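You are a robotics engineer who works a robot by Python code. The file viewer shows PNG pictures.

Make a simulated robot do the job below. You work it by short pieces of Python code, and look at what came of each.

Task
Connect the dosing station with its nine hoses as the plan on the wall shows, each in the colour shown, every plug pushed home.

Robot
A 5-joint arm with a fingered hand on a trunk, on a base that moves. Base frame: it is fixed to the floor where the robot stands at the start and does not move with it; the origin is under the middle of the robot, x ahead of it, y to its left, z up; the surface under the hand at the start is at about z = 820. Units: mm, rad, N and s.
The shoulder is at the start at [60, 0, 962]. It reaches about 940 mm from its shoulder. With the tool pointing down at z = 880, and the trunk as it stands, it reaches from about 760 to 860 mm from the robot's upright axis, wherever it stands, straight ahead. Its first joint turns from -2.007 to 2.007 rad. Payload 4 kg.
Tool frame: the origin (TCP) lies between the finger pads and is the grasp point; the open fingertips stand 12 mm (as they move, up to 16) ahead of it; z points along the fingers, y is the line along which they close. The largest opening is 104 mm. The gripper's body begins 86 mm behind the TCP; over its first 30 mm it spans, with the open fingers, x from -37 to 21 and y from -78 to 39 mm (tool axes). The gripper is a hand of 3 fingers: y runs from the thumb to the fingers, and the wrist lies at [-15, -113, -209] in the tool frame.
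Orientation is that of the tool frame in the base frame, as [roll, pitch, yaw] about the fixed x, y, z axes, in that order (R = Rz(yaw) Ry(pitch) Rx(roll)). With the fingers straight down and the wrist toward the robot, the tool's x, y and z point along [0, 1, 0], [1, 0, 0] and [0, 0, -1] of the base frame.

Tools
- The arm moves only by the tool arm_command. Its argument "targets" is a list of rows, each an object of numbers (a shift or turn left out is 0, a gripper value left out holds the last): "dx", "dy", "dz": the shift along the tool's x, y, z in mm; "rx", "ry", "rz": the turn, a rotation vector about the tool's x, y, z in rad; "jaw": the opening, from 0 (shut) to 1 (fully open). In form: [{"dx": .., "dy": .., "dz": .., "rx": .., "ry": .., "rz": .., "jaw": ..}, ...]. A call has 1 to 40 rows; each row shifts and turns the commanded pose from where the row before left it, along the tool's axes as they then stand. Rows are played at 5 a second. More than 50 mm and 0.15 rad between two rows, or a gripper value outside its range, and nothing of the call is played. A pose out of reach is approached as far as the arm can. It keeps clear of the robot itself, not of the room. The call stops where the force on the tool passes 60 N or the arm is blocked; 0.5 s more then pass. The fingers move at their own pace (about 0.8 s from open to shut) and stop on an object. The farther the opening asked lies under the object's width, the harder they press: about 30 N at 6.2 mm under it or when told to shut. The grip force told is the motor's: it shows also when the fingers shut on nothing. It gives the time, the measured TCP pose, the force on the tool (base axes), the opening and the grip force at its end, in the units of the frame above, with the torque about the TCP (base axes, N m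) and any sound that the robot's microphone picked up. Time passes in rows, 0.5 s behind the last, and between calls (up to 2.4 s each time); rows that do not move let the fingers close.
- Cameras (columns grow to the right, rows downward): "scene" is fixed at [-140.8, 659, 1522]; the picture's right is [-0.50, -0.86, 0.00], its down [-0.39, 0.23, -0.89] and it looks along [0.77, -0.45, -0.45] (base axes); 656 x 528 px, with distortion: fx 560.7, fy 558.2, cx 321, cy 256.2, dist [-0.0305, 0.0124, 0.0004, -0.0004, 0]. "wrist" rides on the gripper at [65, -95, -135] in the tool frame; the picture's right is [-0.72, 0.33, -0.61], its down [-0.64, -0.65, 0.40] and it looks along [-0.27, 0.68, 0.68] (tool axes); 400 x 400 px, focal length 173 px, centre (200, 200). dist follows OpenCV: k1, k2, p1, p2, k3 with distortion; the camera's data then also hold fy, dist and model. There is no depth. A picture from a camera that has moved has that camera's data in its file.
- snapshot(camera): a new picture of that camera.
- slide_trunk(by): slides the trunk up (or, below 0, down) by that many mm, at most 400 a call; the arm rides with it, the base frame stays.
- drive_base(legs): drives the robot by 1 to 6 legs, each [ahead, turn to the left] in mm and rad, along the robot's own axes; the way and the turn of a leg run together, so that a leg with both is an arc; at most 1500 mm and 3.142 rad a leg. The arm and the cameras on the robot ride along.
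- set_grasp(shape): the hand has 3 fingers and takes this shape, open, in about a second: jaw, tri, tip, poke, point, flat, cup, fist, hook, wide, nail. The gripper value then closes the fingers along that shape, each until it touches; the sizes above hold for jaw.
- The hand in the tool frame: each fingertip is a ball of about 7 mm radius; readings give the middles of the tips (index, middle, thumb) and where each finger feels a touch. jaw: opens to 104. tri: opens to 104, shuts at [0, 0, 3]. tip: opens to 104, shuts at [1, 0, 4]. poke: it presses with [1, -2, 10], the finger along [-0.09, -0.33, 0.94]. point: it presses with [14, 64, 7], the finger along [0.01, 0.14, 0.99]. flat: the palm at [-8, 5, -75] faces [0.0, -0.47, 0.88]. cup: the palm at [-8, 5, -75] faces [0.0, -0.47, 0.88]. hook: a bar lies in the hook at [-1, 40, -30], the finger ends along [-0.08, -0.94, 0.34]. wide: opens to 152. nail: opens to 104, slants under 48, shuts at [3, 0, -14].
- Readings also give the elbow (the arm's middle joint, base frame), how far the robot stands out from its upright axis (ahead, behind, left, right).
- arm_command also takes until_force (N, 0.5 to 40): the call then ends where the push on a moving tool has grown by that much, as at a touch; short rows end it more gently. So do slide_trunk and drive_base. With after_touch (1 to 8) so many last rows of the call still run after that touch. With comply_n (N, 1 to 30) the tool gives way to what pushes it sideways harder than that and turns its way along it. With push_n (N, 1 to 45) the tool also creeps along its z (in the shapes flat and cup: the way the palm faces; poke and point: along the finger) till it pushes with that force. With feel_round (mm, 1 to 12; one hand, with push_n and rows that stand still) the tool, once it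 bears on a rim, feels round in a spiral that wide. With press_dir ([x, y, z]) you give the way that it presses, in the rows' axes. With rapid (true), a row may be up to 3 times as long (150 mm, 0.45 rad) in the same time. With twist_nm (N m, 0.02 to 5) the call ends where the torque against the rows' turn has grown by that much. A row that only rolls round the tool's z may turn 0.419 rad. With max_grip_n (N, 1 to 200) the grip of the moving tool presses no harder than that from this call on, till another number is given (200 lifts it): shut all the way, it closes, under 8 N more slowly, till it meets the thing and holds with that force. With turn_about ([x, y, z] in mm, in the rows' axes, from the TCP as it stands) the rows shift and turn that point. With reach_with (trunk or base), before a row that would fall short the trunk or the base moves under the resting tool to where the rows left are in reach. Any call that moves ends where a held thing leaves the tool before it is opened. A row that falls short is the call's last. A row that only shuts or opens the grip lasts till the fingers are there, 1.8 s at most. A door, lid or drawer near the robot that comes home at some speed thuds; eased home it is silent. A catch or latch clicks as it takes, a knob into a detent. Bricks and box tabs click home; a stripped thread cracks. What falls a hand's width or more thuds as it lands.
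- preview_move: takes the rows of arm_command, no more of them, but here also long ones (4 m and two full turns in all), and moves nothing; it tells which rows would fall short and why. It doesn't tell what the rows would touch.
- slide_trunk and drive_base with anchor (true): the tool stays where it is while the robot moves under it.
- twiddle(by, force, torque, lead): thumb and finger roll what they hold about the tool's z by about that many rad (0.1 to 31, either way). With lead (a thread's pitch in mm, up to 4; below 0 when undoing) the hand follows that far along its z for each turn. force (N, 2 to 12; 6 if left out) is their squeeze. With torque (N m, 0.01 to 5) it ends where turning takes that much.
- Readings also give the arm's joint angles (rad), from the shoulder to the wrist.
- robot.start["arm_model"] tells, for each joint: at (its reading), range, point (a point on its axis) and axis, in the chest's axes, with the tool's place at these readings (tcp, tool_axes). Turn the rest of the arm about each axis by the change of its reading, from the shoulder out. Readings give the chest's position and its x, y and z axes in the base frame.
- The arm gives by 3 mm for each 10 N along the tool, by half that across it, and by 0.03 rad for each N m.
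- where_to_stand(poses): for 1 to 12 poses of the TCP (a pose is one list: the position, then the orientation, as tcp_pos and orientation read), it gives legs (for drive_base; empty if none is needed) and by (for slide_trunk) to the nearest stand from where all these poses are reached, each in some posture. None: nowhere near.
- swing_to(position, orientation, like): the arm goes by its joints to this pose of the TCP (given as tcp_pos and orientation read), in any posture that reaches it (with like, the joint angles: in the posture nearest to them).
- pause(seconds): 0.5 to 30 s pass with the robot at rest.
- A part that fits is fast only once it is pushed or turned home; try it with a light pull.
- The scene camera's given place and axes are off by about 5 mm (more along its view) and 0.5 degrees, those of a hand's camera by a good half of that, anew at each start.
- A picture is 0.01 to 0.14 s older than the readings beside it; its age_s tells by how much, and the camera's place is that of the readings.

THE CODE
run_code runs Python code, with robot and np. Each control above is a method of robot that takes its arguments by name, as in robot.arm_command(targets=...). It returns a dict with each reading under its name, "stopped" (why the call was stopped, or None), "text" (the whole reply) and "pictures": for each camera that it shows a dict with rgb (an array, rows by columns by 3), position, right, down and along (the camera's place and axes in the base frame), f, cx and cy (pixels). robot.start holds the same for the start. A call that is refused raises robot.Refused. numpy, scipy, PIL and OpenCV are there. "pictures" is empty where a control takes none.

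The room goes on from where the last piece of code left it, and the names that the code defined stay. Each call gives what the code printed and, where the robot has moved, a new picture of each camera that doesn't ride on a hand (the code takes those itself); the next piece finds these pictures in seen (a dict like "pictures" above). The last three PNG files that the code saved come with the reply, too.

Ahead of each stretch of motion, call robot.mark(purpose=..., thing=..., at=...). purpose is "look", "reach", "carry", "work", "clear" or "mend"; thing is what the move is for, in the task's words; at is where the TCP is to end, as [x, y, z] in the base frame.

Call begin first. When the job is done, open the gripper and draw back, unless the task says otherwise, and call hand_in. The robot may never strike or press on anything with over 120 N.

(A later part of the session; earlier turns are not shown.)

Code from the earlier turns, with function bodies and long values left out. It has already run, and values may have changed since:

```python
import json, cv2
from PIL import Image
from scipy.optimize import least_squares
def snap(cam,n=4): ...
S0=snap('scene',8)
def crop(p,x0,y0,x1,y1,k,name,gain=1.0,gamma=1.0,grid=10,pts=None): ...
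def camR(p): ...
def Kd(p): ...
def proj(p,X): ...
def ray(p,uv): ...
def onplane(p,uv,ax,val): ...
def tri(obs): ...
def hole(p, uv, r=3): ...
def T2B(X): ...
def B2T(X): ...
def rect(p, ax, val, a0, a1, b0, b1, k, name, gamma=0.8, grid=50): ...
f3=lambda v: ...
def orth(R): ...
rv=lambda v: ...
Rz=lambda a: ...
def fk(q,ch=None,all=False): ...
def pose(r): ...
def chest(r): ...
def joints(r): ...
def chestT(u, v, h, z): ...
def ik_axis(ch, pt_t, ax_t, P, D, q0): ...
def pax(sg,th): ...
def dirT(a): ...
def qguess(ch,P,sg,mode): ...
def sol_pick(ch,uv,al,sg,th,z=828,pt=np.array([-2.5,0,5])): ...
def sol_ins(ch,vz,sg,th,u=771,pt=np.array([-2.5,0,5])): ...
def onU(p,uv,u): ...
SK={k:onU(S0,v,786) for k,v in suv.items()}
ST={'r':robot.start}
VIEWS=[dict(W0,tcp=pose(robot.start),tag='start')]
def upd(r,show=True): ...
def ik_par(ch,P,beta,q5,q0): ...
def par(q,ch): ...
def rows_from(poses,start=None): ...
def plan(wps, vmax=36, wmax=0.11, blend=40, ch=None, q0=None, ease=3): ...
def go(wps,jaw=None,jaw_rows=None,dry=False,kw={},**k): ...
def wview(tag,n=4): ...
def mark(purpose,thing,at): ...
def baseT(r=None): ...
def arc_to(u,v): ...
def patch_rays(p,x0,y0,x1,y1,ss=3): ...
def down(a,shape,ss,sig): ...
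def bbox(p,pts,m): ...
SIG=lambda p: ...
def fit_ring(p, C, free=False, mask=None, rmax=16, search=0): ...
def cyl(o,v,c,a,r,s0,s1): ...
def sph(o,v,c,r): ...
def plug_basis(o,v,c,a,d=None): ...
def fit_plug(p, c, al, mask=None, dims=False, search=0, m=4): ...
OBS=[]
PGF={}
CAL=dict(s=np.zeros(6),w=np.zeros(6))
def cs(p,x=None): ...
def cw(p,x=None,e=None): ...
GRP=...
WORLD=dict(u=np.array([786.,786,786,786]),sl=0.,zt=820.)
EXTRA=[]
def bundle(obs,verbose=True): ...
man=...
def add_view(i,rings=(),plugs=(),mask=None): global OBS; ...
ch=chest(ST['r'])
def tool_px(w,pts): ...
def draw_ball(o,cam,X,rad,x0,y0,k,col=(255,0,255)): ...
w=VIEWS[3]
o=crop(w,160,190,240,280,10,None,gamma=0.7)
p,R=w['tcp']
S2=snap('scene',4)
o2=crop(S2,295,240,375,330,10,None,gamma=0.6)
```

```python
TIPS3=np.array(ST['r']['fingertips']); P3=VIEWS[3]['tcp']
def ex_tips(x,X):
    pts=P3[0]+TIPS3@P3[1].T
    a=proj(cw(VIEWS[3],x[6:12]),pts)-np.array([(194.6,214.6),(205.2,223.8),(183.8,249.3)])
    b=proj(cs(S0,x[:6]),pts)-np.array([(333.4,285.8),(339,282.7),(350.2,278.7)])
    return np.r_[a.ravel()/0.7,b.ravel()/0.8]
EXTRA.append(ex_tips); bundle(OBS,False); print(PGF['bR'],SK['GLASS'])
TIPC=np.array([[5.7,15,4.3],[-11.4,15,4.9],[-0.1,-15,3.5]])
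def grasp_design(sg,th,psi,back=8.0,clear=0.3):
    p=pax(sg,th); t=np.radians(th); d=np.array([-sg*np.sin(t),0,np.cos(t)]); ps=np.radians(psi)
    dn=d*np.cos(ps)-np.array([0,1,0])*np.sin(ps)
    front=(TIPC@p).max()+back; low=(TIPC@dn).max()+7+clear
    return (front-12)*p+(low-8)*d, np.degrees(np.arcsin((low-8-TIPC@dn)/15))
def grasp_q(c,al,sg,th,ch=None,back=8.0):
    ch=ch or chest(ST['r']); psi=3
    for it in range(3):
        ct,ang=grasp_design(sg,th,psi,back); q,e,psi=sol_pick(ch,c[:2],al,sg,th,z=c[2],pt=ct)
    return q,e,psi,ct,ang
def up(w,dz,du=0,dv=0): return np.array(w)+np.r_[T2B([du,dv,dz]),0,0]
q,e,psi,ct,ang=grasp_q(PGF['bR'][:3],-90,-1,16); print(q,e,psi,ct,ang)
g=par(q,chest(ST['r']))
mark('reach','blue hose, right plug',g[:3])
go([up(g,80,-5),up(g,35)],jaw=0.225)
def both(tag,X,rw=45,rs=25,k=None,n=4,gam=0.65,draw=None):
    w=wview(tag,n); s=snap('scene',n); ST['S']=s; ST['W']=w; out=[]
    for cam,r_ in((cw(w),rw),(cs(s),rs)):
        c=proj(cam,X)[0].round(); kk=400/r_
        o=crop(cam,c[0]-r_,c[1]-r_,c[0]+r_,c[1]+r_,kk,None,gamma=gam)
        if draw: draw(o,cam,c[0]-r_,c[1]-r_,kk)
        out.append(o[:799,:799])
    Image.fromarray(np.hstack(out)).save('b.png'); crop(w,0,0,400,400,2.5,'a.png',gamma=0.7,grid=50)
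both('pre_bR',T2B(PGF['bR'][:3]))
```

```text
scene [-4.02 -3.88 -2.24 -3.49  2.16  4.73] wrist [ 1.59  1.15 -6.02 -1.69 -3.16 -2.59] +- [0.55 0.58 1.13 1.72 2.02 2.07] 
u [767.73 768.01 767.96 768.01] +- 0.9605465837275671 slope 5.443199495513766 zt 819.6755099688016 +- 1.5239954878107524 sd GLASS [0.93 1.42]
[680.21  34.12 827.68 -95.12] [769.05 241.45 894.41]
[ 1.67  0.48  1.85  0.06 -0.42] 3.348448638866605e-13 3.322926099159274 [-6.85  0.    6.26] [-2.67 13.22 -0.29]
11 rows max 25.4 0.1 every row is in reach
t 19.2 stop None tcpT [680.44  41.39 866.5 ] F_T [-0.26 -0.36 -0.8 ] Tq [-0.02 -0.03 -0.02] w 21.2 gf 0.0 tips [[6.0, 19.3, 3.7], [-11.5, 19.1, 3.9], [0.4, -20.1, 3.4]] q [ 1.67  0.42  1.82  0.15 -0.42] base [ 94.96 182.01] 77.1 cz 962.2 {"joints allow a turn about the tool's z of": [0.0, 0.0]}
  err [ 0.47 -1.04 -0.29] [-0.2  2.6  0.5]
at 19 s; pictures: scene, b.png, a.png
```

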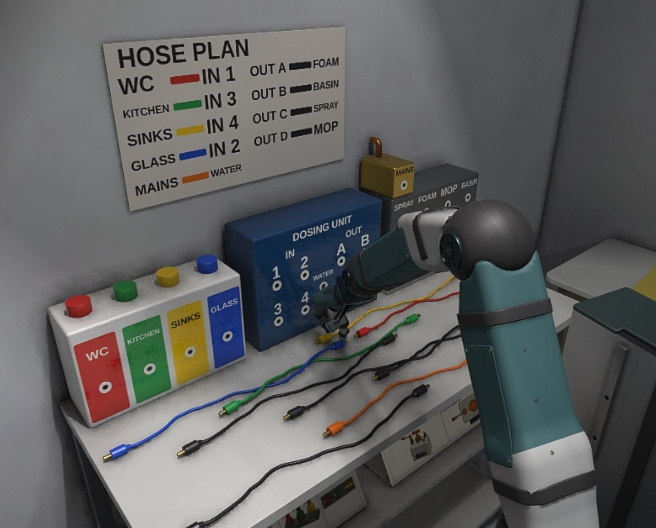

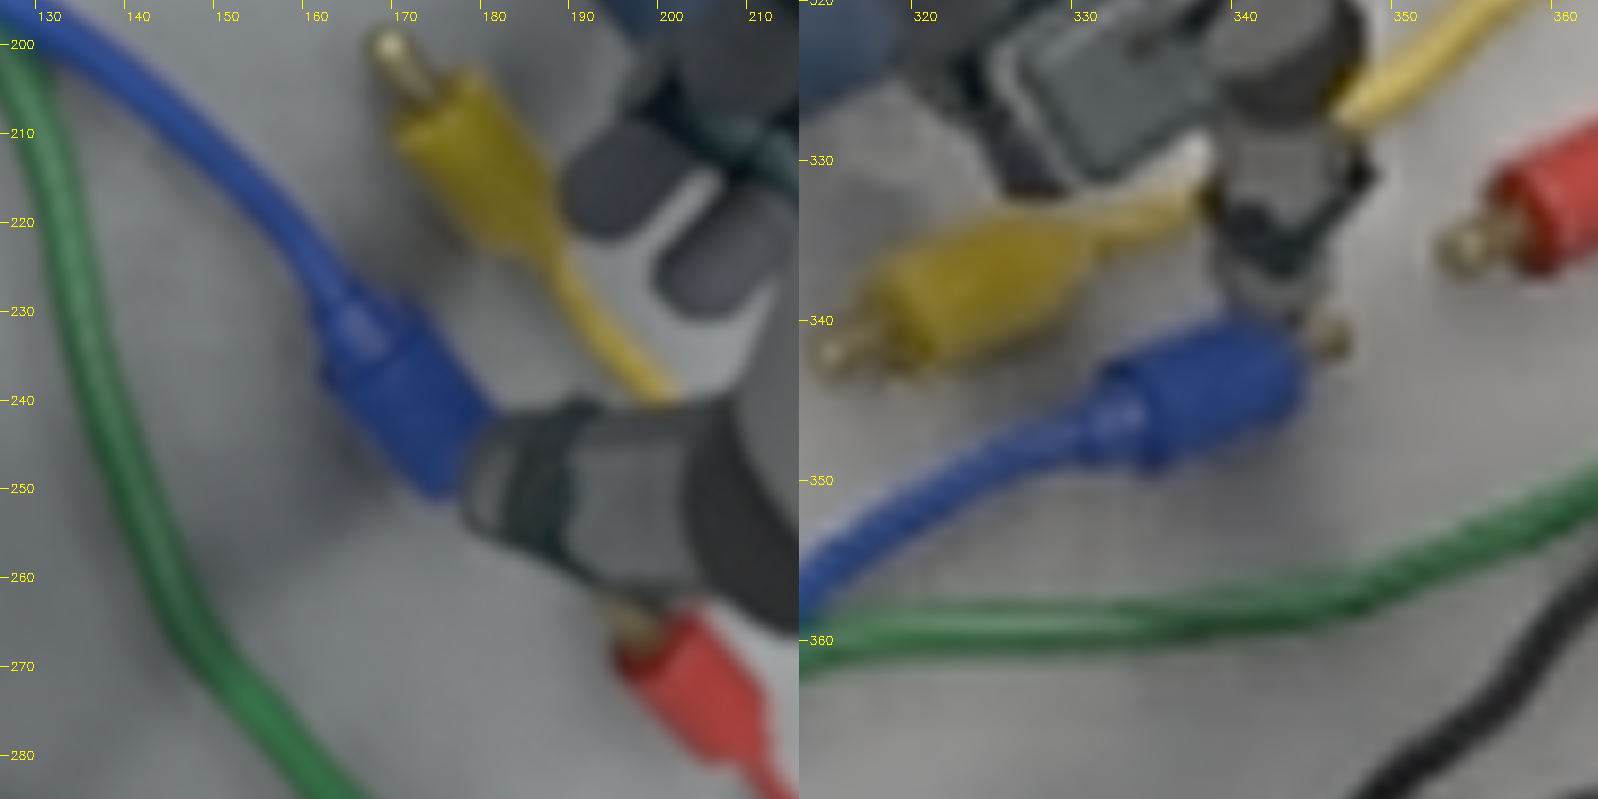

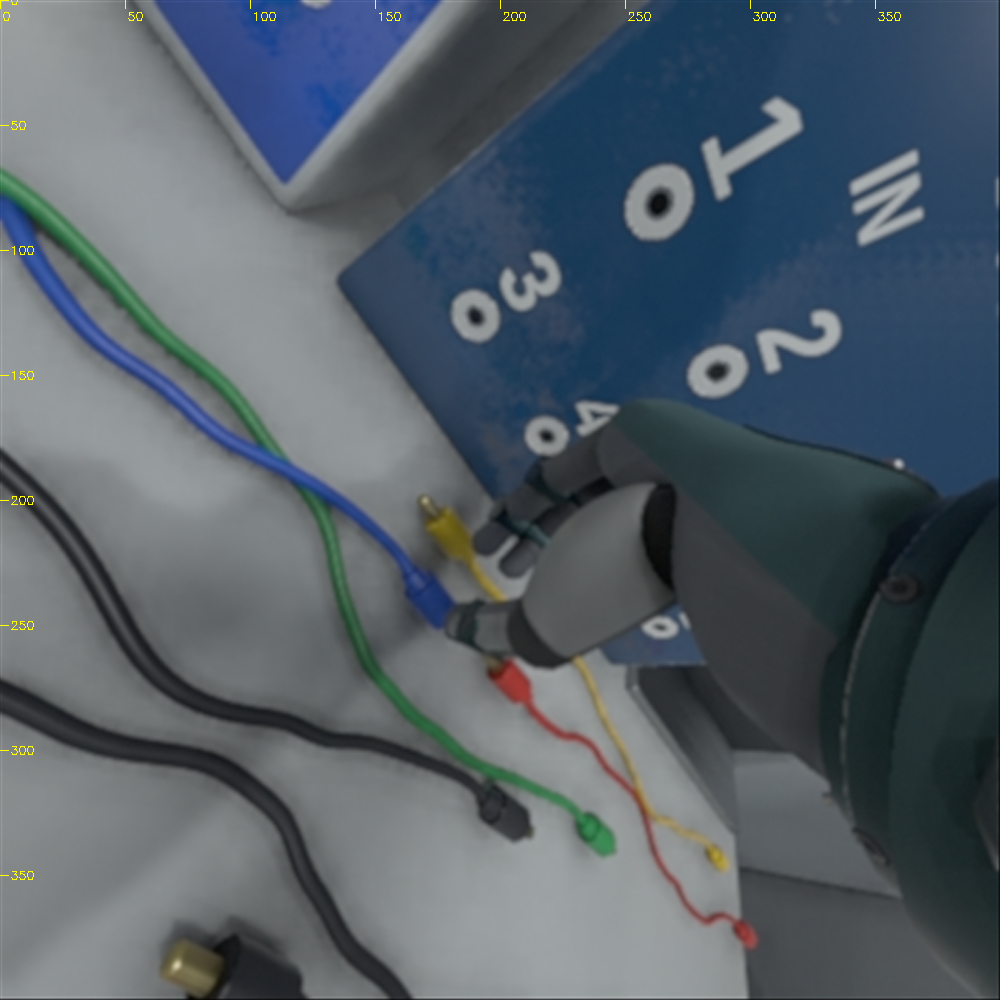

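```python
HM=np.ones((400,400),np.uint8)
cv2.fillPoly(HM,[np.array([(187,217),(191,208),(197,201),(210,187),(238,169),(252,157),(275,158),(360,181),(400,188),(400,400),(385,400),(335,335),(300,302),(270,262),(255,252),(225,269),(210,268),(194,263),(177,256),(176,246),(181,239),(192,238),(206,238),(210,232),(199,232),(197,224),(190,224)],np.int32)],0)
HM=HM>0
add_view(4,['1','2','3'],['yL','bR','rL','gR','k1R'],mask=HM)
bundle(OBS); print(PGF['bR'],SK['GLASS'])
def draw_plug(o,cam,c,a,x0,y0,k,col=(255,0,255)):
    c=np.array(c,float); e1=np.cross(a,[0.1,0.2,1]); e1/=np.linalg.norm(e1); e2=np.cross(a,e1); t=np.linspace(0,2*np.pi,32)[:,None]; ring=np.cos(t)*e1+np.sin(t)*e2
    for s0,s1,r_ in((-12,12,8),(12,26,3.5),(-20,-12,4.6)):
        P=proj(cam,np.vstack([c+a*s0+ring*r_,c+a*s1+ring*r_])); h=cv2.convexHull(((P-[x0,y0])*k).round().astype(np.int32)); cv2.polylines(o,[h],True,col,1)
w=cw(VIEWS[4]); o=crop(w,140,185,230,290,9,None,gamma=0.6)
for k in('bR','yL','rL'):
    c,al,uv,e,_=fit_plug(w,PGF[k][:3],PGF[k][3],mask=HM); print(k,c,al); draw_plug(o,w,T2B(c),dirT(al),140,185,9)
    if k=='bR': cbR=(c,al)
o2=crop(w,235,50,295,110,15,None,gamma=1)
Image.fromarray(np.hstack([o[:900],o2[:900]])).save('a.png')
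```

```text
4 1 [ 0.   -0.34  0.76] 5.4; 4 2 [ 0.   -0.15  0.78] 6.1; 4 3 [ 0.   -0.3   1.17] 6.8; 4 yL [0.55 0.64] 90.3 10.6; 4 bR [1.22 2.01] -100.6 9.2; 4 rL [ 1.52 -0.68] 86.2 6.7; 4 gR [ 0.87 -1.76] -91.2 6.1; 4 k1R [ 0.24 -1.04] -91.0 10.4; 
scene [-4.29 -4.26 -3.18 -2.24  1.73  5.76] wrist [ 1.46  1.16 -6.68 -1.19 -2.79 -2.34] +- [0.52 0.57 0.94 1.51 1.62 1.74] 
u [767.47 767.69 767.63 767.69] +- 0.5819702241105209 slope 5.781992790535013 zt 820.4986086438144 +- 0.8129553134704309 sd GLASS [0.88 0.8 ]
S rms 0.15  []
0 rms 0.17 [-0.12  0.12  0.02  0.25  0.48 -0.37] []
1 rms 0.11 [ 1.22 -0.54  0.78 -0.65 -0.79 -0.11] []
2 rms 0.12 [ 0.15  0.6  -0.06  1.09  0.02  0.64] []
3 rms 0.1 [-0.61 -0.04 -0.67  0.03  0.36 -0.5 ] []
4 rms 0.25 [-0.11  0.02 -0.07 -0.44  0.15  0.34] []
[680.66  35.76 828.5  -95.12] [768.87 241.53 895.42]
bR [680.48  37.18 828.5 ] -101.24058338260087
yL [716.62  44.08 828.5 ] 89.50053957155697
rL [682.37 -36.76 828.5 ] 86.09760158844502
at 19 s; pictures: a.png
```

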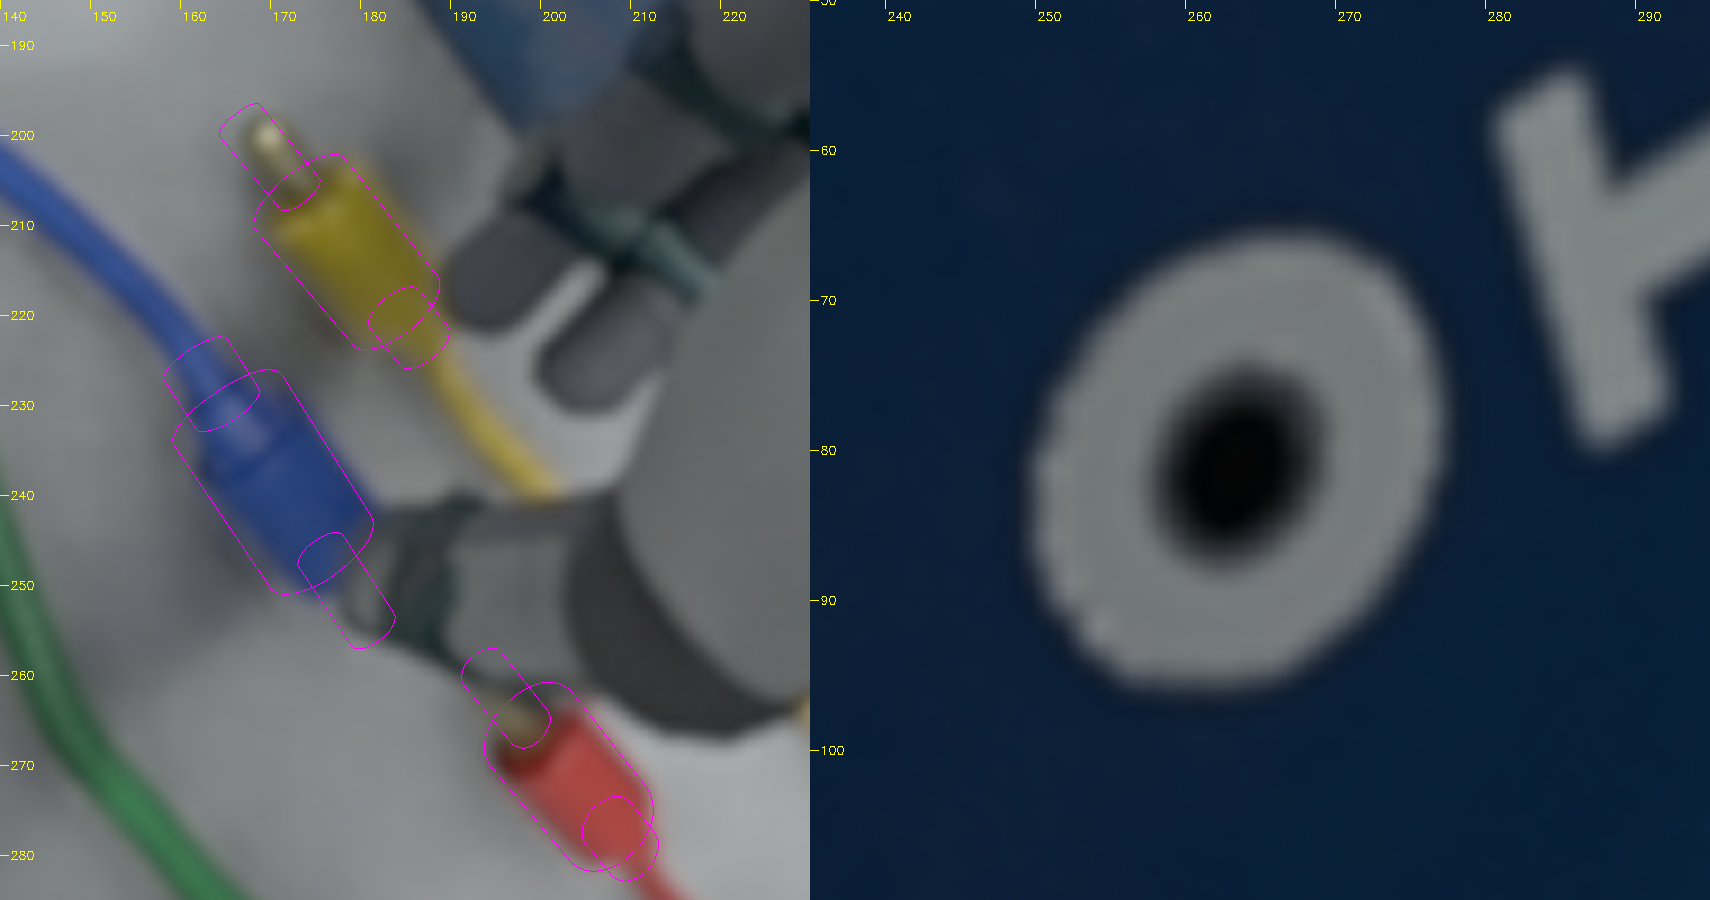

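```python
def opp(p,lw=0.15):
    q=dict(p); I=p['rgb']; q['rgb']=np.stack([I[...,0]-I[...,1],(I[...,0]+I[...,1])/2-I[...,2],lw*I.mean(2)],-1); return q
w=cw(VIEWS[4]); 
for k in('bR','yL','rL','gR'): print(k,fit_plug(opp(w),PGF[k][:3],PGF[k][3],mask=HM,dims=k!='bR'))
for k in('gL','oL'): print(k,fit_plug(opp(cw(VIEWS[1])),PGF[k][:3],PGF[k][3],mask=HM,dims=True))
for k in('bL','gL','oL','bR'): print(k,fit_plug(opp(cs(S0)),PGF[k][:3],PGF[k][3],dims=True))
o=crop(w,140,185,230,290,9,None,gamma=0.6)
for k in('bR','yL','rL'):
    c,al,uv,e,_=fit_plug(opp(w),PGF[k][:3],PGF[k][3],mask=HM); print(k,c,al); draw_plug(o,w,T2B(c),dirT(al),140,185,9)
o2=crop(w,45,355,135,400,10,None,gamma=0.6)
Image.fromarray(o).save('a.png'); Image.fromarray(o2).save('b.png')
```

```text
bR (array([681.32,  32.81, 828.5 ]), np.float64(-95.67994776392922), array([173.01, 240.14]), 2.142136148059451, array([], dtype=float64))
yL (array([718.24,  45.19, 828.5 ]), np.float64(87.09978741437024), array([178.61, 211.56]), 2.6658387713399465, array([ 8.88, 25.02,  2.8 , 10.21]))
rL (array([682.86, -36.3 , 828.5 ]), np.float64(85.59951243634282), array([203.2, 270.7]), 3.580815398595093, array([ 8.32, 23.05,  5.09, 14.31]))
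gR (array([ 650.55, -160.16,  828.5 ]), np.float64(-92.68515894870035), array([238.4 , 333.49]), 2.529670145309312, array([ 7.06, 21.55,  7.9 ,  8.31]))
gL (array([656.18, 308.43, 828.5 ]), np.float64(92.20565622875438), array([89.08, 93.66]), 3.0147718518199387, array([ 8.59, 22.69,  2.4 , 13.54]))
oL (array([497.89, 199.84, 828.5 ]), np.float64(90.51790289522843), array([ 52.48, 199.67]), 3.69323962573583, array([ 7.94, 22.55,  2.23, 13.69]))
bL (array([684.71, 503.3 , 828.5 ]), np.float64(86.62894378021886), array([118.12, 451.15]), 6.7274738284232605, array([ 8.38, 23.68,  3.24, 13.47]))
gL (array([658.83, 307.53, 828.5 ]), np.float64(93.52967368077188), array([230.07, 407.36]), 3.3414185411721258, array([ 8.76, 24.57,  3.25, 12.51]))
oL (array([500.71, 198.68, 828.5 ]), np.float64(87.65404999551185), array([333.83, 428.49]), 5.584831150717723, array([ 8.74, 23.87,  2.56, 12.23]))
bR (array([681.7 ,  33.66, 828.5 ]), np.float64(-96.63323530501074), array([337.6 , 344.31]), 4.057170138680812, array([ 8.63, 24.01,  3.17, 14.65]))
bR [681.32  32.81 828.5 ] -95.67994776392922
yL [718.24  41.67 828.5 ] 88.05391913389131
rL [682.6  -36.22 828.5 ] 86.40848742333858
at 19 s; pictures: a.png, b.png
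```

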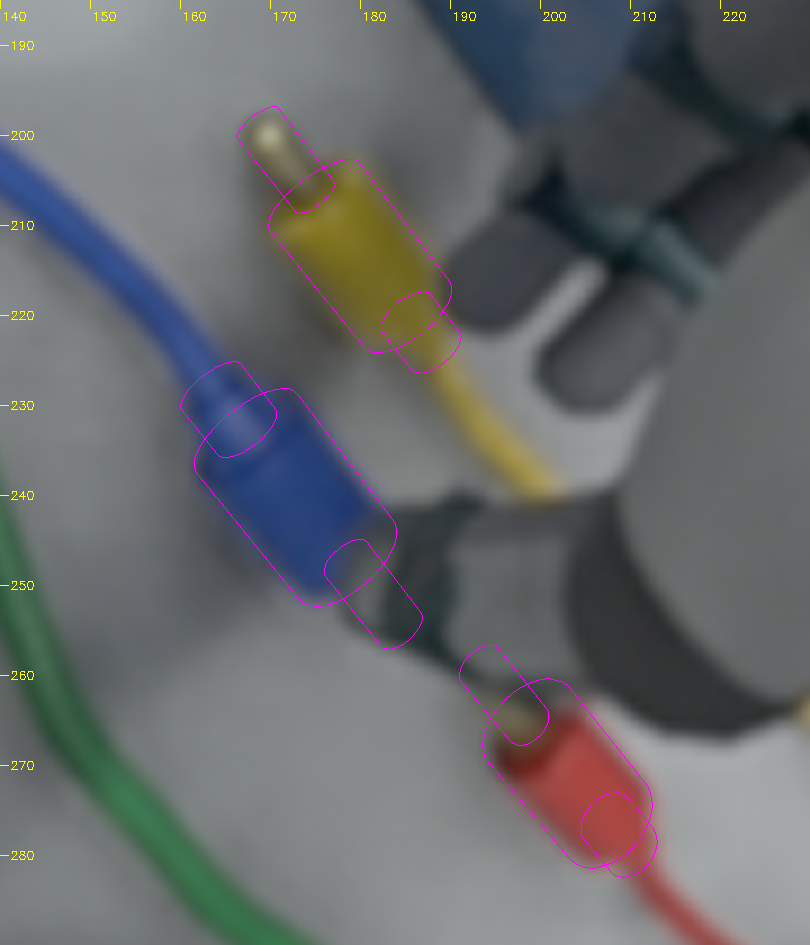

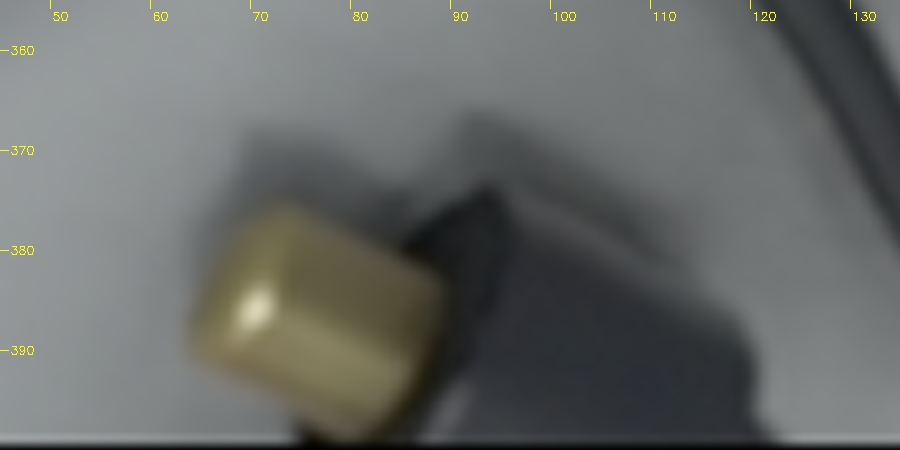

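```python
c=np.array([681.4,33.3,828.3])
q,e,psi,ct,ang=grasp_q(c,-90.3,-1,16); print(q,e,psi,ct,ang)
g=par(q,chest(ST['r']))
mark('reach','blue hose, right plug',g[:3])
r=go([up(g,15),up(g,-2.0)],vmax=8,blend=5,ease=2,kw=dict(until_force=2.0))
p,R=pose(r); print('tips T',B2T(p+np.array(r['fingertips'])@R.T)); print(r['text'])
both('at_bR',T2B(c),rw=35,rs=25,draw=lambda o,cam,x0,y0,k:draw_plug(o,cam,T2B(c),dirT(-96),x0,y0,k))
```

```text
[ 1.67  0.48  1.85  0.05 -0.41] 2.603533368803223e-13 4.02045240147229 [-6.9   0.    6.08] [-2.67 13.2  -1.69]
7 rows max 7.0 0.006 every row is in reach
t 21.5 stop stopped in row 7: the force on the tool changed by as much as was asked; the commanded pose now lies on the row's line, as far along as the tool got tcpT [680.21  42.54 833.8 ] F_T [-0.34 -0.25  1.1 ] Tq [ 0.02 -0.01 -0.01] w 21.7 gf 0.0 tips [[6.0, 19.3, 3.7], [-11.5, 19.1, 3.9], [-0.5, -19.2, 3.2]] q [ 1.67  0.47  1.86  0.05 -0.41] base [ 94.96 182.01] 77.1 cz 962.2 {'touch': [None, None, [3.2, -23.1, 12.2]], "joints allow a turn about the tool's z of": [0.0, 0.0], 'stopped in row 7': "the force on the tool changed by as much as was asked; the commanded pose now lies on the row's line, as far along as the tool got"}
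  err [-0.95  0.93  3.57] [ 0.4 -6.4 -1.2]
tips T [[699.89  47.16 830.08]
 [699.22  30.28 834.68]
 [661.29  41.3  829.4 ]]
t: 21.5
tcp_pos: [665.7, 146.1, 833.8]
orientation: [3.062, 0.278, 1.696]
force: [-0.3, -0.3, 1.1]
wrist_torque: [0.02, -0.01, -0.01]
width: 21.7
gripper_force: 0.0
shape: jaw
fingertips: [[6.0, 19.3, 3.7], [-11.5, 19.1, 3.9], [-0.5, -19.2, 3.2]]
touch: [-, -, [3.2, -23.1, 12.2]]
joint angles: [1.672, 0.471, 0.0, 1.857, 0.0, 0.047, -0.408]
elbow: [252.8, 219.4, 1248.8]
joints allow a turn about the tool's z of: [0.0, 0.0]
trunk travel left (down, up): [-475.0, 515.0]
robot x, y, heading: [66.0, 194.4, 1.499]
stands out: [286.0, 286.0, 326.0, 659.0]
chest position: [65.3, 192.0, 962.2]
chest axes: [[0.0736, 0.9973, 0.0], [-0.9973, 0.0736, 0.0], [0.0, 0.0, 1.0]]
stopped in row 7: the force on the tool changed by as much as was asked; the commanded pose now lies on the row's line, as far along as the tool got
at 21 s; pictures: scene, b.png, a.png
```

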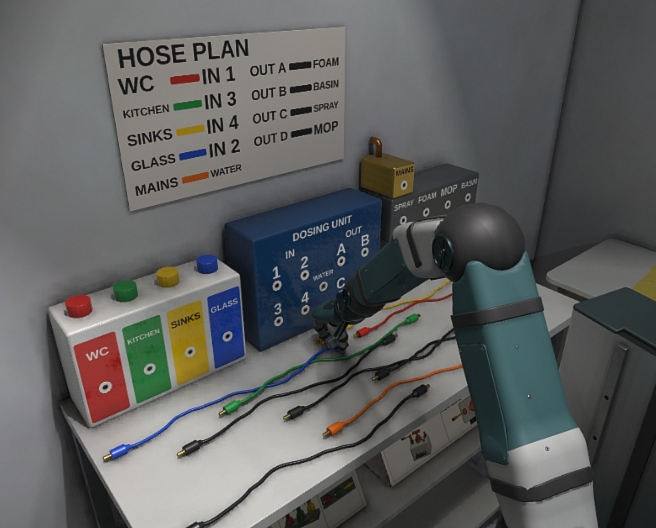

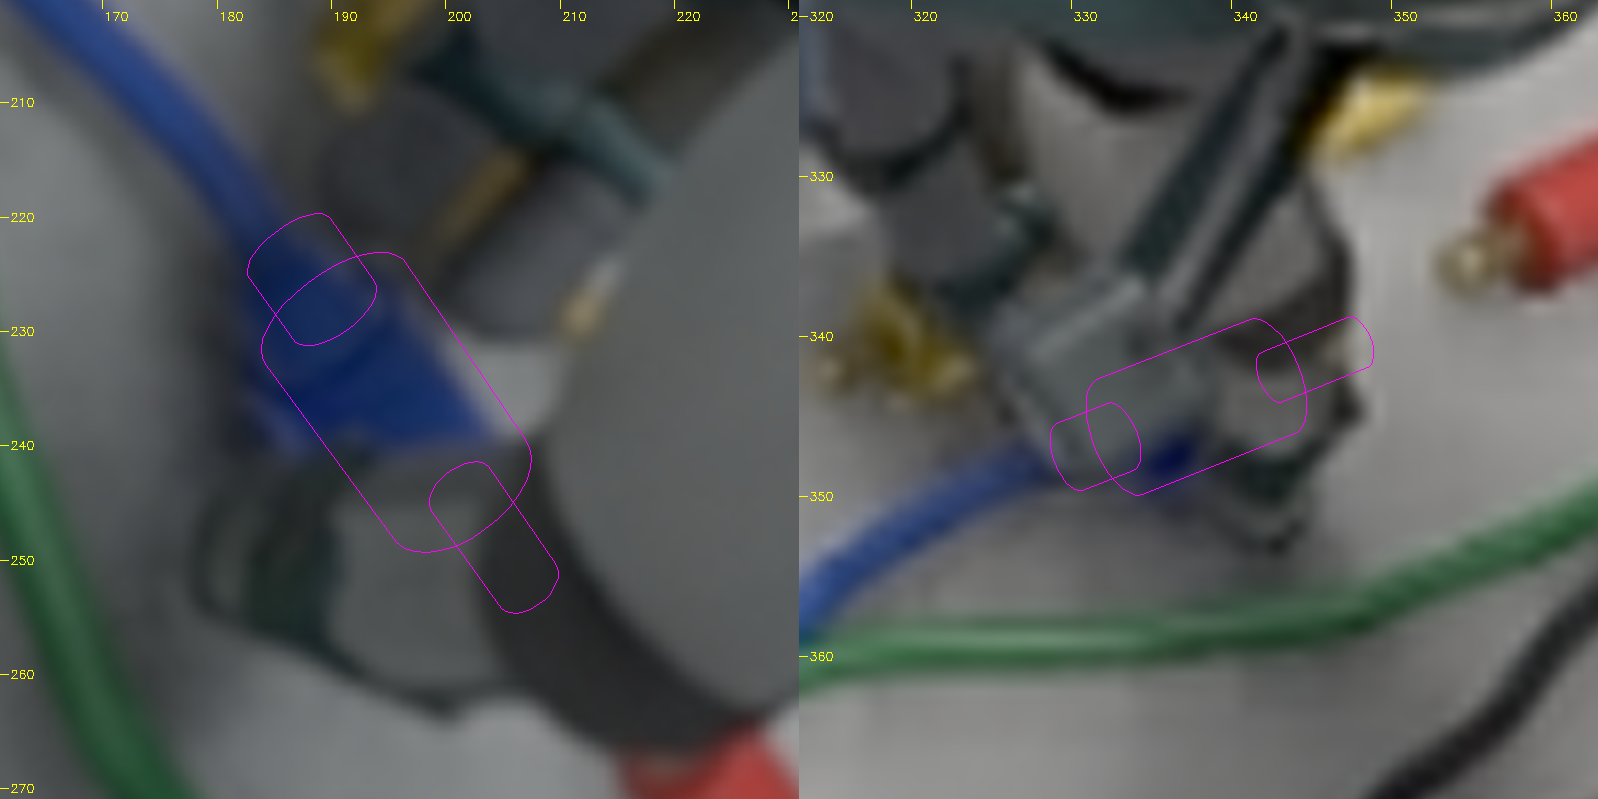

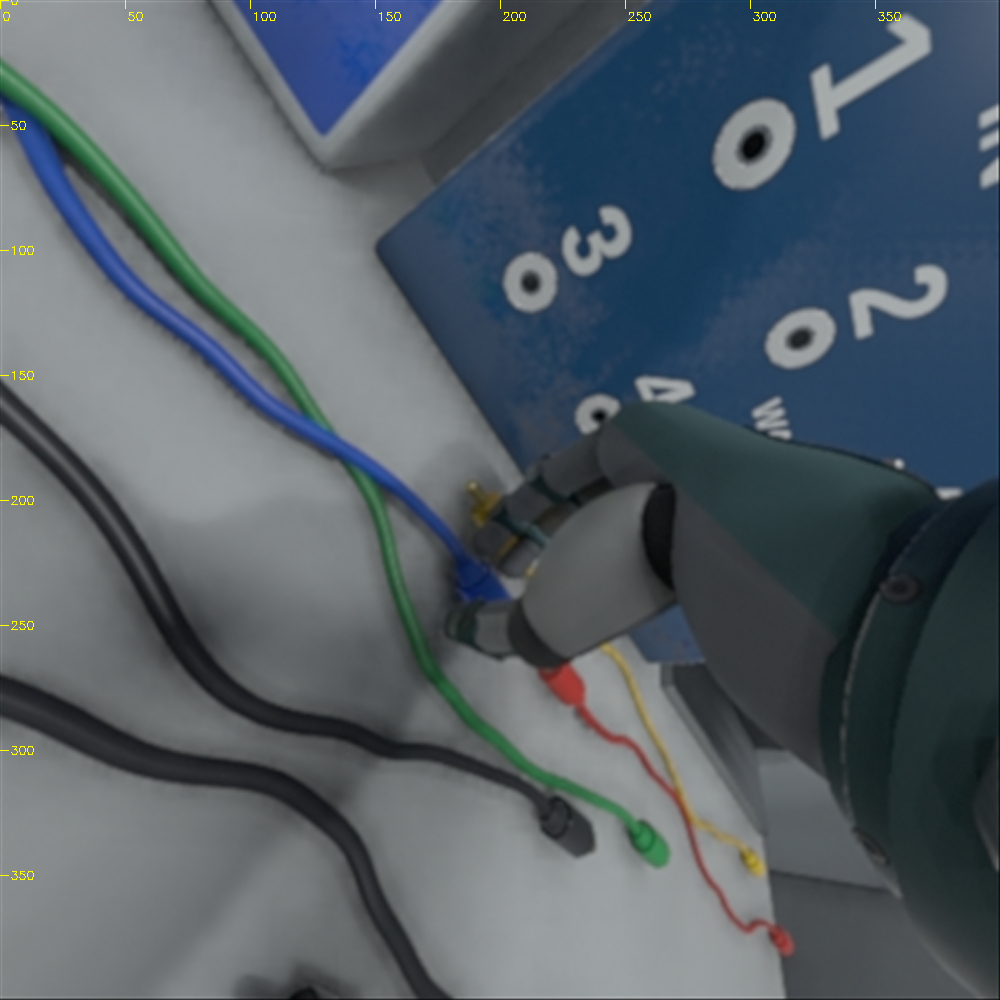

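```python
p,R=pose(ST['r']); print('touch z',(p+R@np.array([3.2,-23.1,12.2]))[2])
ZT=819.8
TIPC=np.array([[5.9,15,3.8],[-11.4,15,4.0],[-0.2,-15,3.3]])
FN=8.0   # depth of the finger ends under their tip middles
def grasp_design(sg,th,psi,back=8.0,clear=0.3):
    p=pax(sg,th); t=np.radians(th); d=np.array([-sg*np.sin(t),0,np.cos(t)]); ps=np.radians(psi)
    dn=d*np.cos(ps)-np.array([0,1,0])*np.sin(ps)
    nail=np.array([-sg*3.5,-23.1,12.2]); TO=TIPC+np.array([[0,4,0],[0,4,0],[0,-4,0]])
    front=(TIPC@p).max()+back; low=max((TO[:2]@dn).max()+FN,nail@dn)+clear
    return (front-12)*p+(low-8)*d, np.degrees(np.arcsin((low-8-TIPC@dn)/15))
c=np.array([680.8,33.3,ZT+8])
for th in (14,14.5,15): print(th,grasp_q(c,-90.3,-1,th))
q,e,psi,ct,ang=grasp_q(c,-90.3,-1,14.5); g=par(q,chest(ST['r']))
qs,ps=plan([g],vmax=3,wmax=0.04,ease=1); rows=rows_from(ps); print(len(rows),rows[0])
rows+= [dict(jaw=0.0)]+[{}]*2
mark('reach','blue hose, right plug',g[:3])
r=upd(robot.arm_command(targets=rows,max_grip_n=25))
p,R=pose(r); print('tips T',B2T(p+np.array(r['fingertips'])@R.T))
both('grip_bR',T2B(c),rw=35,rs=25,draw=lambda o,cam,x0,y0,k:draw_plug(o,cam,p+R@ct,R@pax(-1,14.5),x0,y0,k))
```

```text
touch z 819.4612248740459
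14 (array([ 1.67,  0.51,  1.75,  0.23, -0.41]), np.float64(7.314357642358334e-13), np.float64(-2.0753329180514366), array([-6.32,  0.  ,  7.86]), array([ 1.7 , 17.19, 13.46]))
14.5 (array([ 1.67,  0.5 ,  1.78,  0.19, -0.41]), np.float64(6.774232926108356e-13), np.float64(-0.627648601859672), array([-6.36,  0.  ,  7.5 ]), array([ 1.31, 17.38, 10.31]))
15 (array([ 1.67,  0.49,  1.8 ,  0.14, -0.41]), np.float64(7.053894147238975e-12), np.float64(0.8497921375112003), array([-6.39,  0.  ,  7.23]), array([ 1.36, 18.02,  7.56]))
4 {'dx': -0.5095649008118446, 'dy': 1.110760906577316, 'dz': -0.802505101466404, 'rx': 0.015802512293978138, 'ry': 0.003946304793371185, 'rz': -0.0057374082515201505}
t 23.8 stop None tcpT [681.58  42.83 835.4 ] F_T [-0.49  0.78  4.4 ] Tq [-0.06  0.01 -0.03] w 7.4 gf 24.5 tips [[13.6, 6.0, 3.2], [-10.0, 13.2, 4.0], [-1.6, -12.7, 3.5]] q [ 1.67  0.5   1.77  0.2  -0.41] base [ 94.96 182.01] 77.1 cz 962.3 {'mean force': [0.28, 0.45, 2.18], 'touch': [[12.3, 3.3, 1.7], [-10.3, 9.2, 6.7], [0.3, -8.4, 3.6]], "joints allow a turn about the tool's z of": [0.0, 0.0]}
tips T [[687.56  55.17 828.83]
 [694.71  32.09 833.88]
 [668.83  40.46 832.55]]
at 24 s; pictures: scene, b.png, a.png
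```

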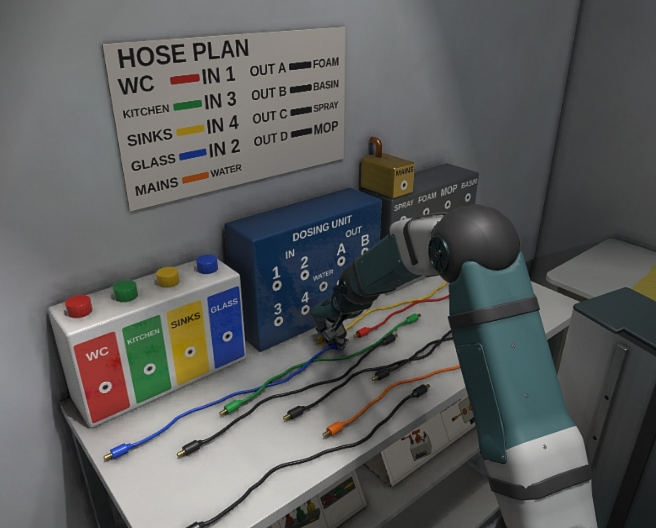

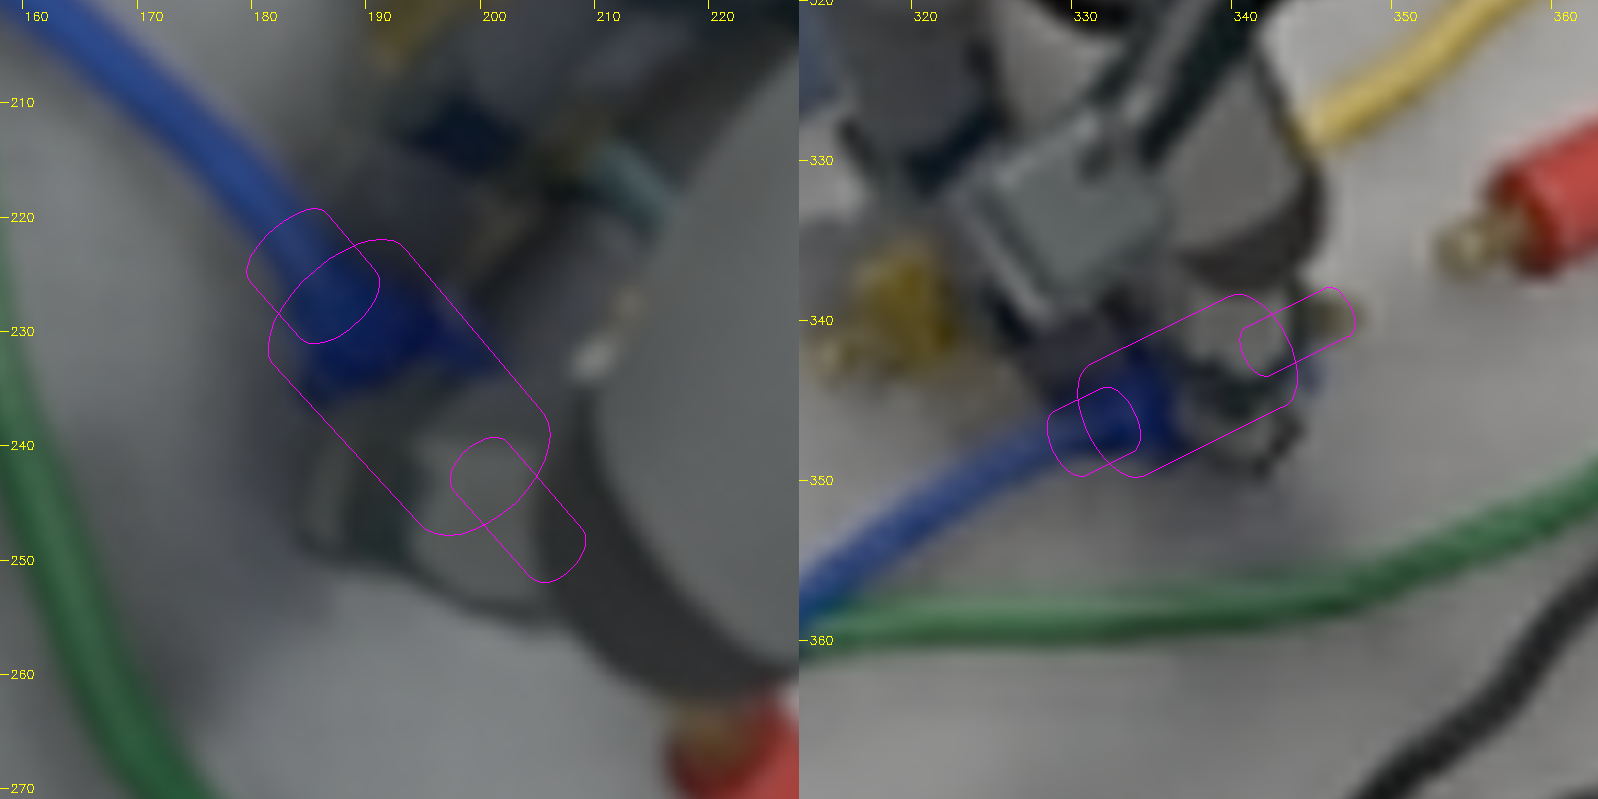

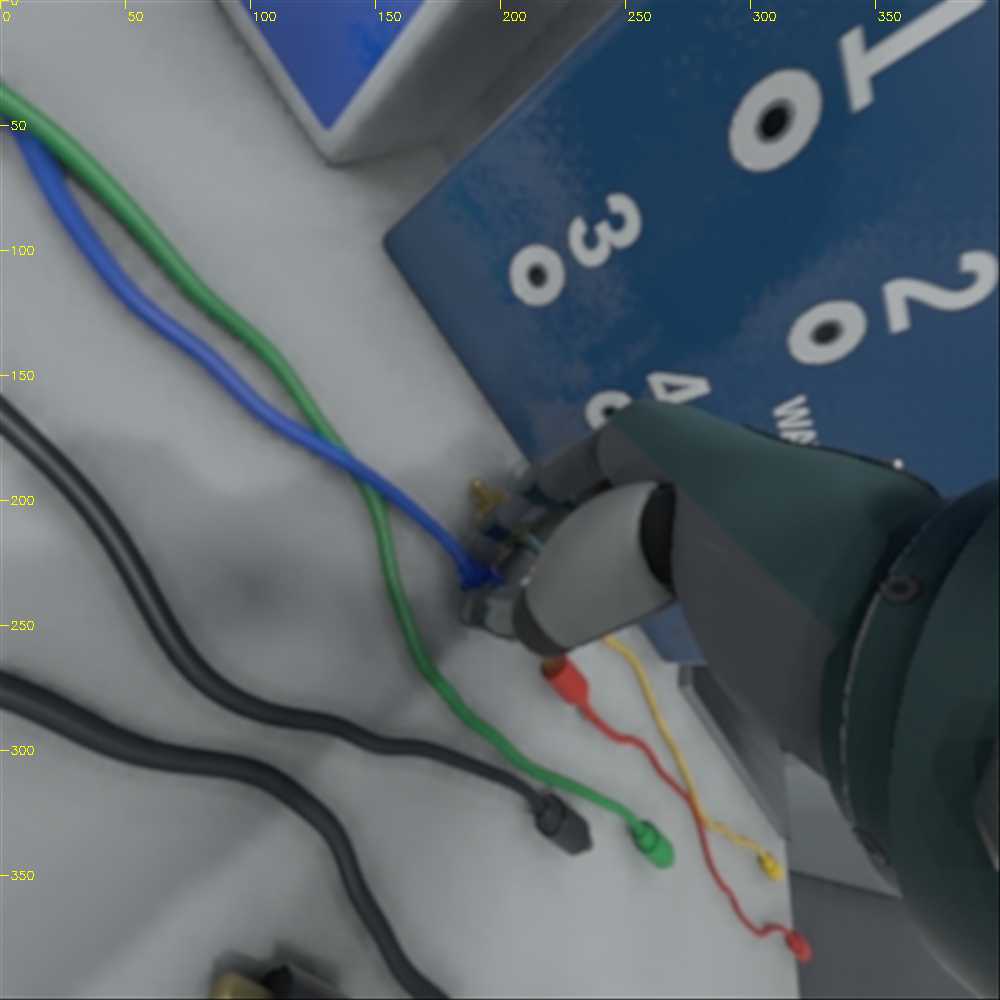

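```python
g=par(joints(ST['r']),chest(ST['r']))
mark('carry','blue hose, right plug to GLASS',up(g,60,-5,10)[:3])
r=go([up(g,30),up(g,60,-5,10)],vmax=14,blend=15,ease=2)
p,R=pose(r); HAND=dict(c=ct+1.7*pax(-1,14.5),a=pax(-1,14.5))
def dh(o,cam,x0,y0,k):
    p,R=pose(ST['r']); draw_plug(o,cam,p+R@HAND['c'],R@HAND['a'],x0,y0,k)
both('lift_bR',p+R@ct,rw=35,rs=22,draw=dh,gam=0.55,n=6)
```

```text
7 rows max 11.9 0.004 every row is in reach
t 26.1 stop None tcpT [675.84  51.51 893.4 ] F_T [ 0.18  0.48 -0.5 ] Tq [ 0.01  0.02 -0.05] w 7.5 gf 24.9 tips [[4.1, 9.2, 3.0], [-10.3, 12.7, 3.8], [-3.9, -11.0, 1.7]] q [ 1.66  0.39  1.75  0.32 -0.41] base [ 94.96 182.01] 77.1 cz 962.2 {'touch': [[3.0, 6.8, 4.1], [-10.8, 9.1, 4.5], [-3.6, -7.3, 3.5]], "joints allow a turn about the tool's z of": [0.0, 0.0]}
  err [-0.82 -0.71 -2.12] [ 1.1 -0.3 -2.9]
at 26 s; pictures: scene, b.png, a.png
```

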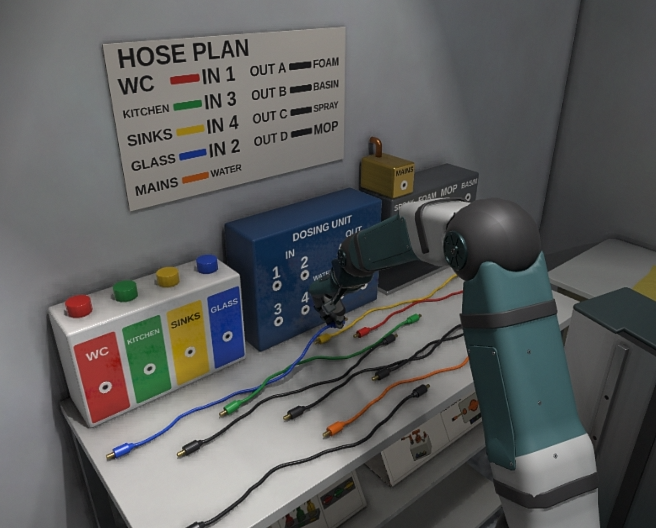

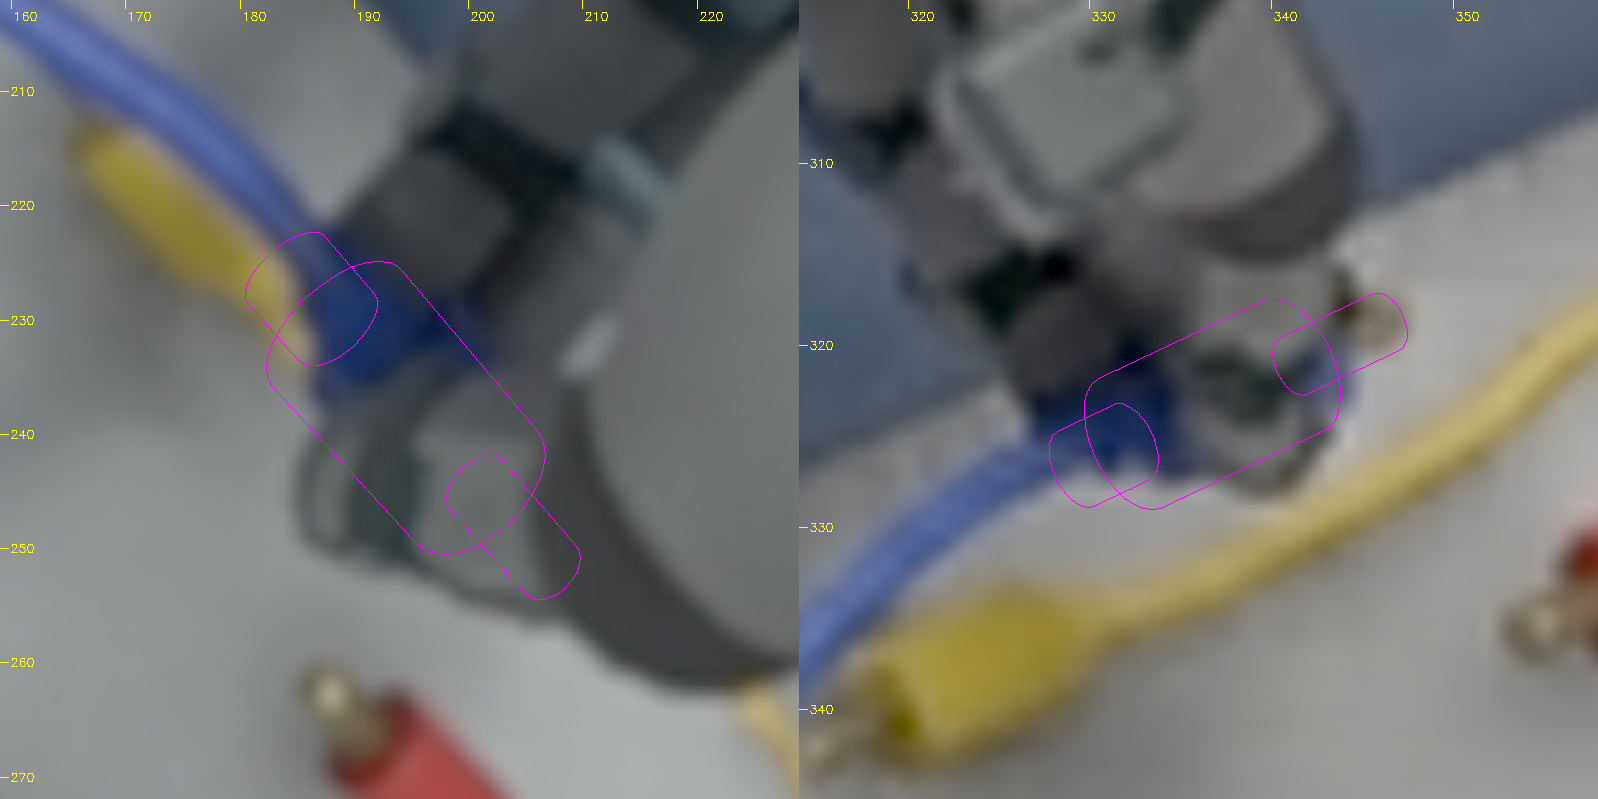

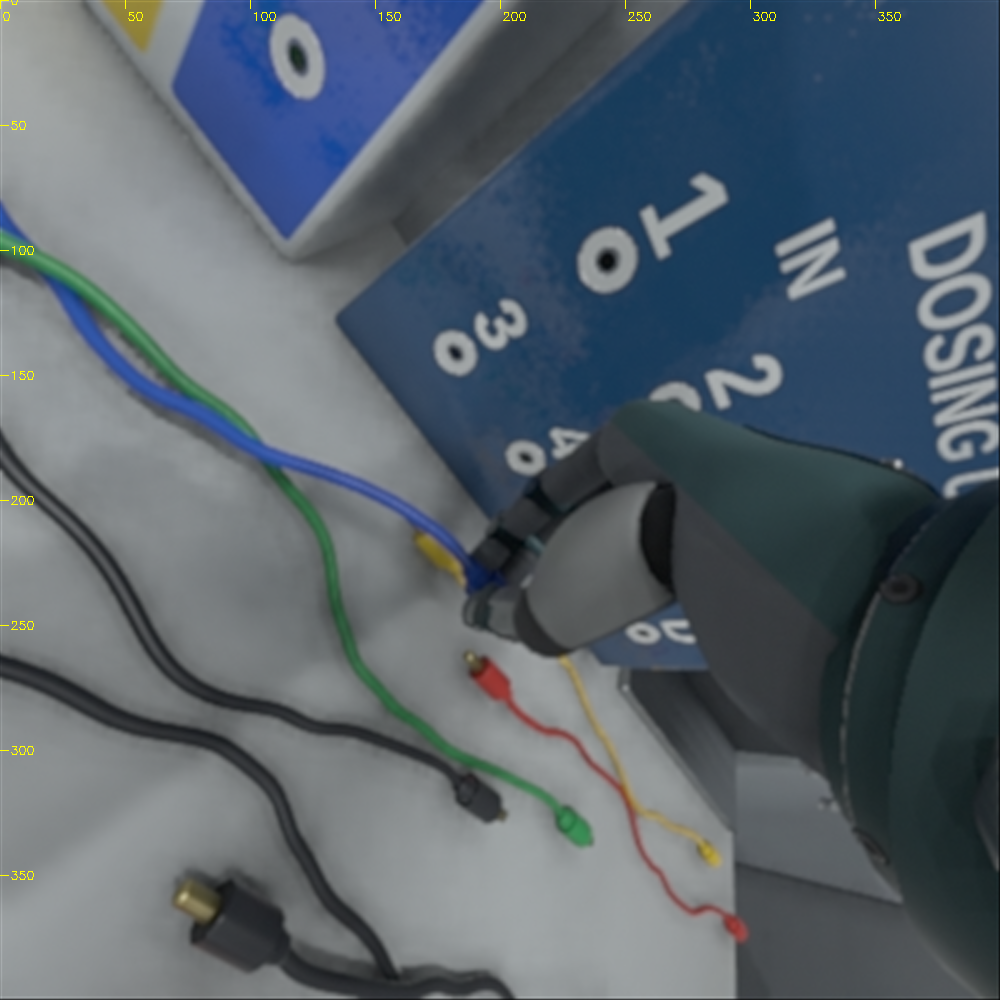

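```python
w=cw(ST['W']); s=cs(ST['S'])
a=crop(w,172,208,222,258,16,None,gamma=0.5); b=crop(s,322,305,354,337,25,None,gamma=0.5)
def chroma(p,x0,y0,x1,y1,k,ch='b'):
    I=p['rgb']; S_=I.sum(2)+15; q=dict(p); m=I/S_[...,None]*3
    q['rgb']=np.clip(128+(m-m.mean(2,keepdims=True))*220,0,255); return crop(q,x0,y0,x1,y1,k,None)
c1=chroma(w,172,208,222,258,16); c2=chroma(s,322,305,354,337,25)
Image.fromarray(np.vstack([np.hstack([a,b]),np.hstack([c1,c2])])).save('a.png')
```

```text
at 26 s; pictures: a.png
```

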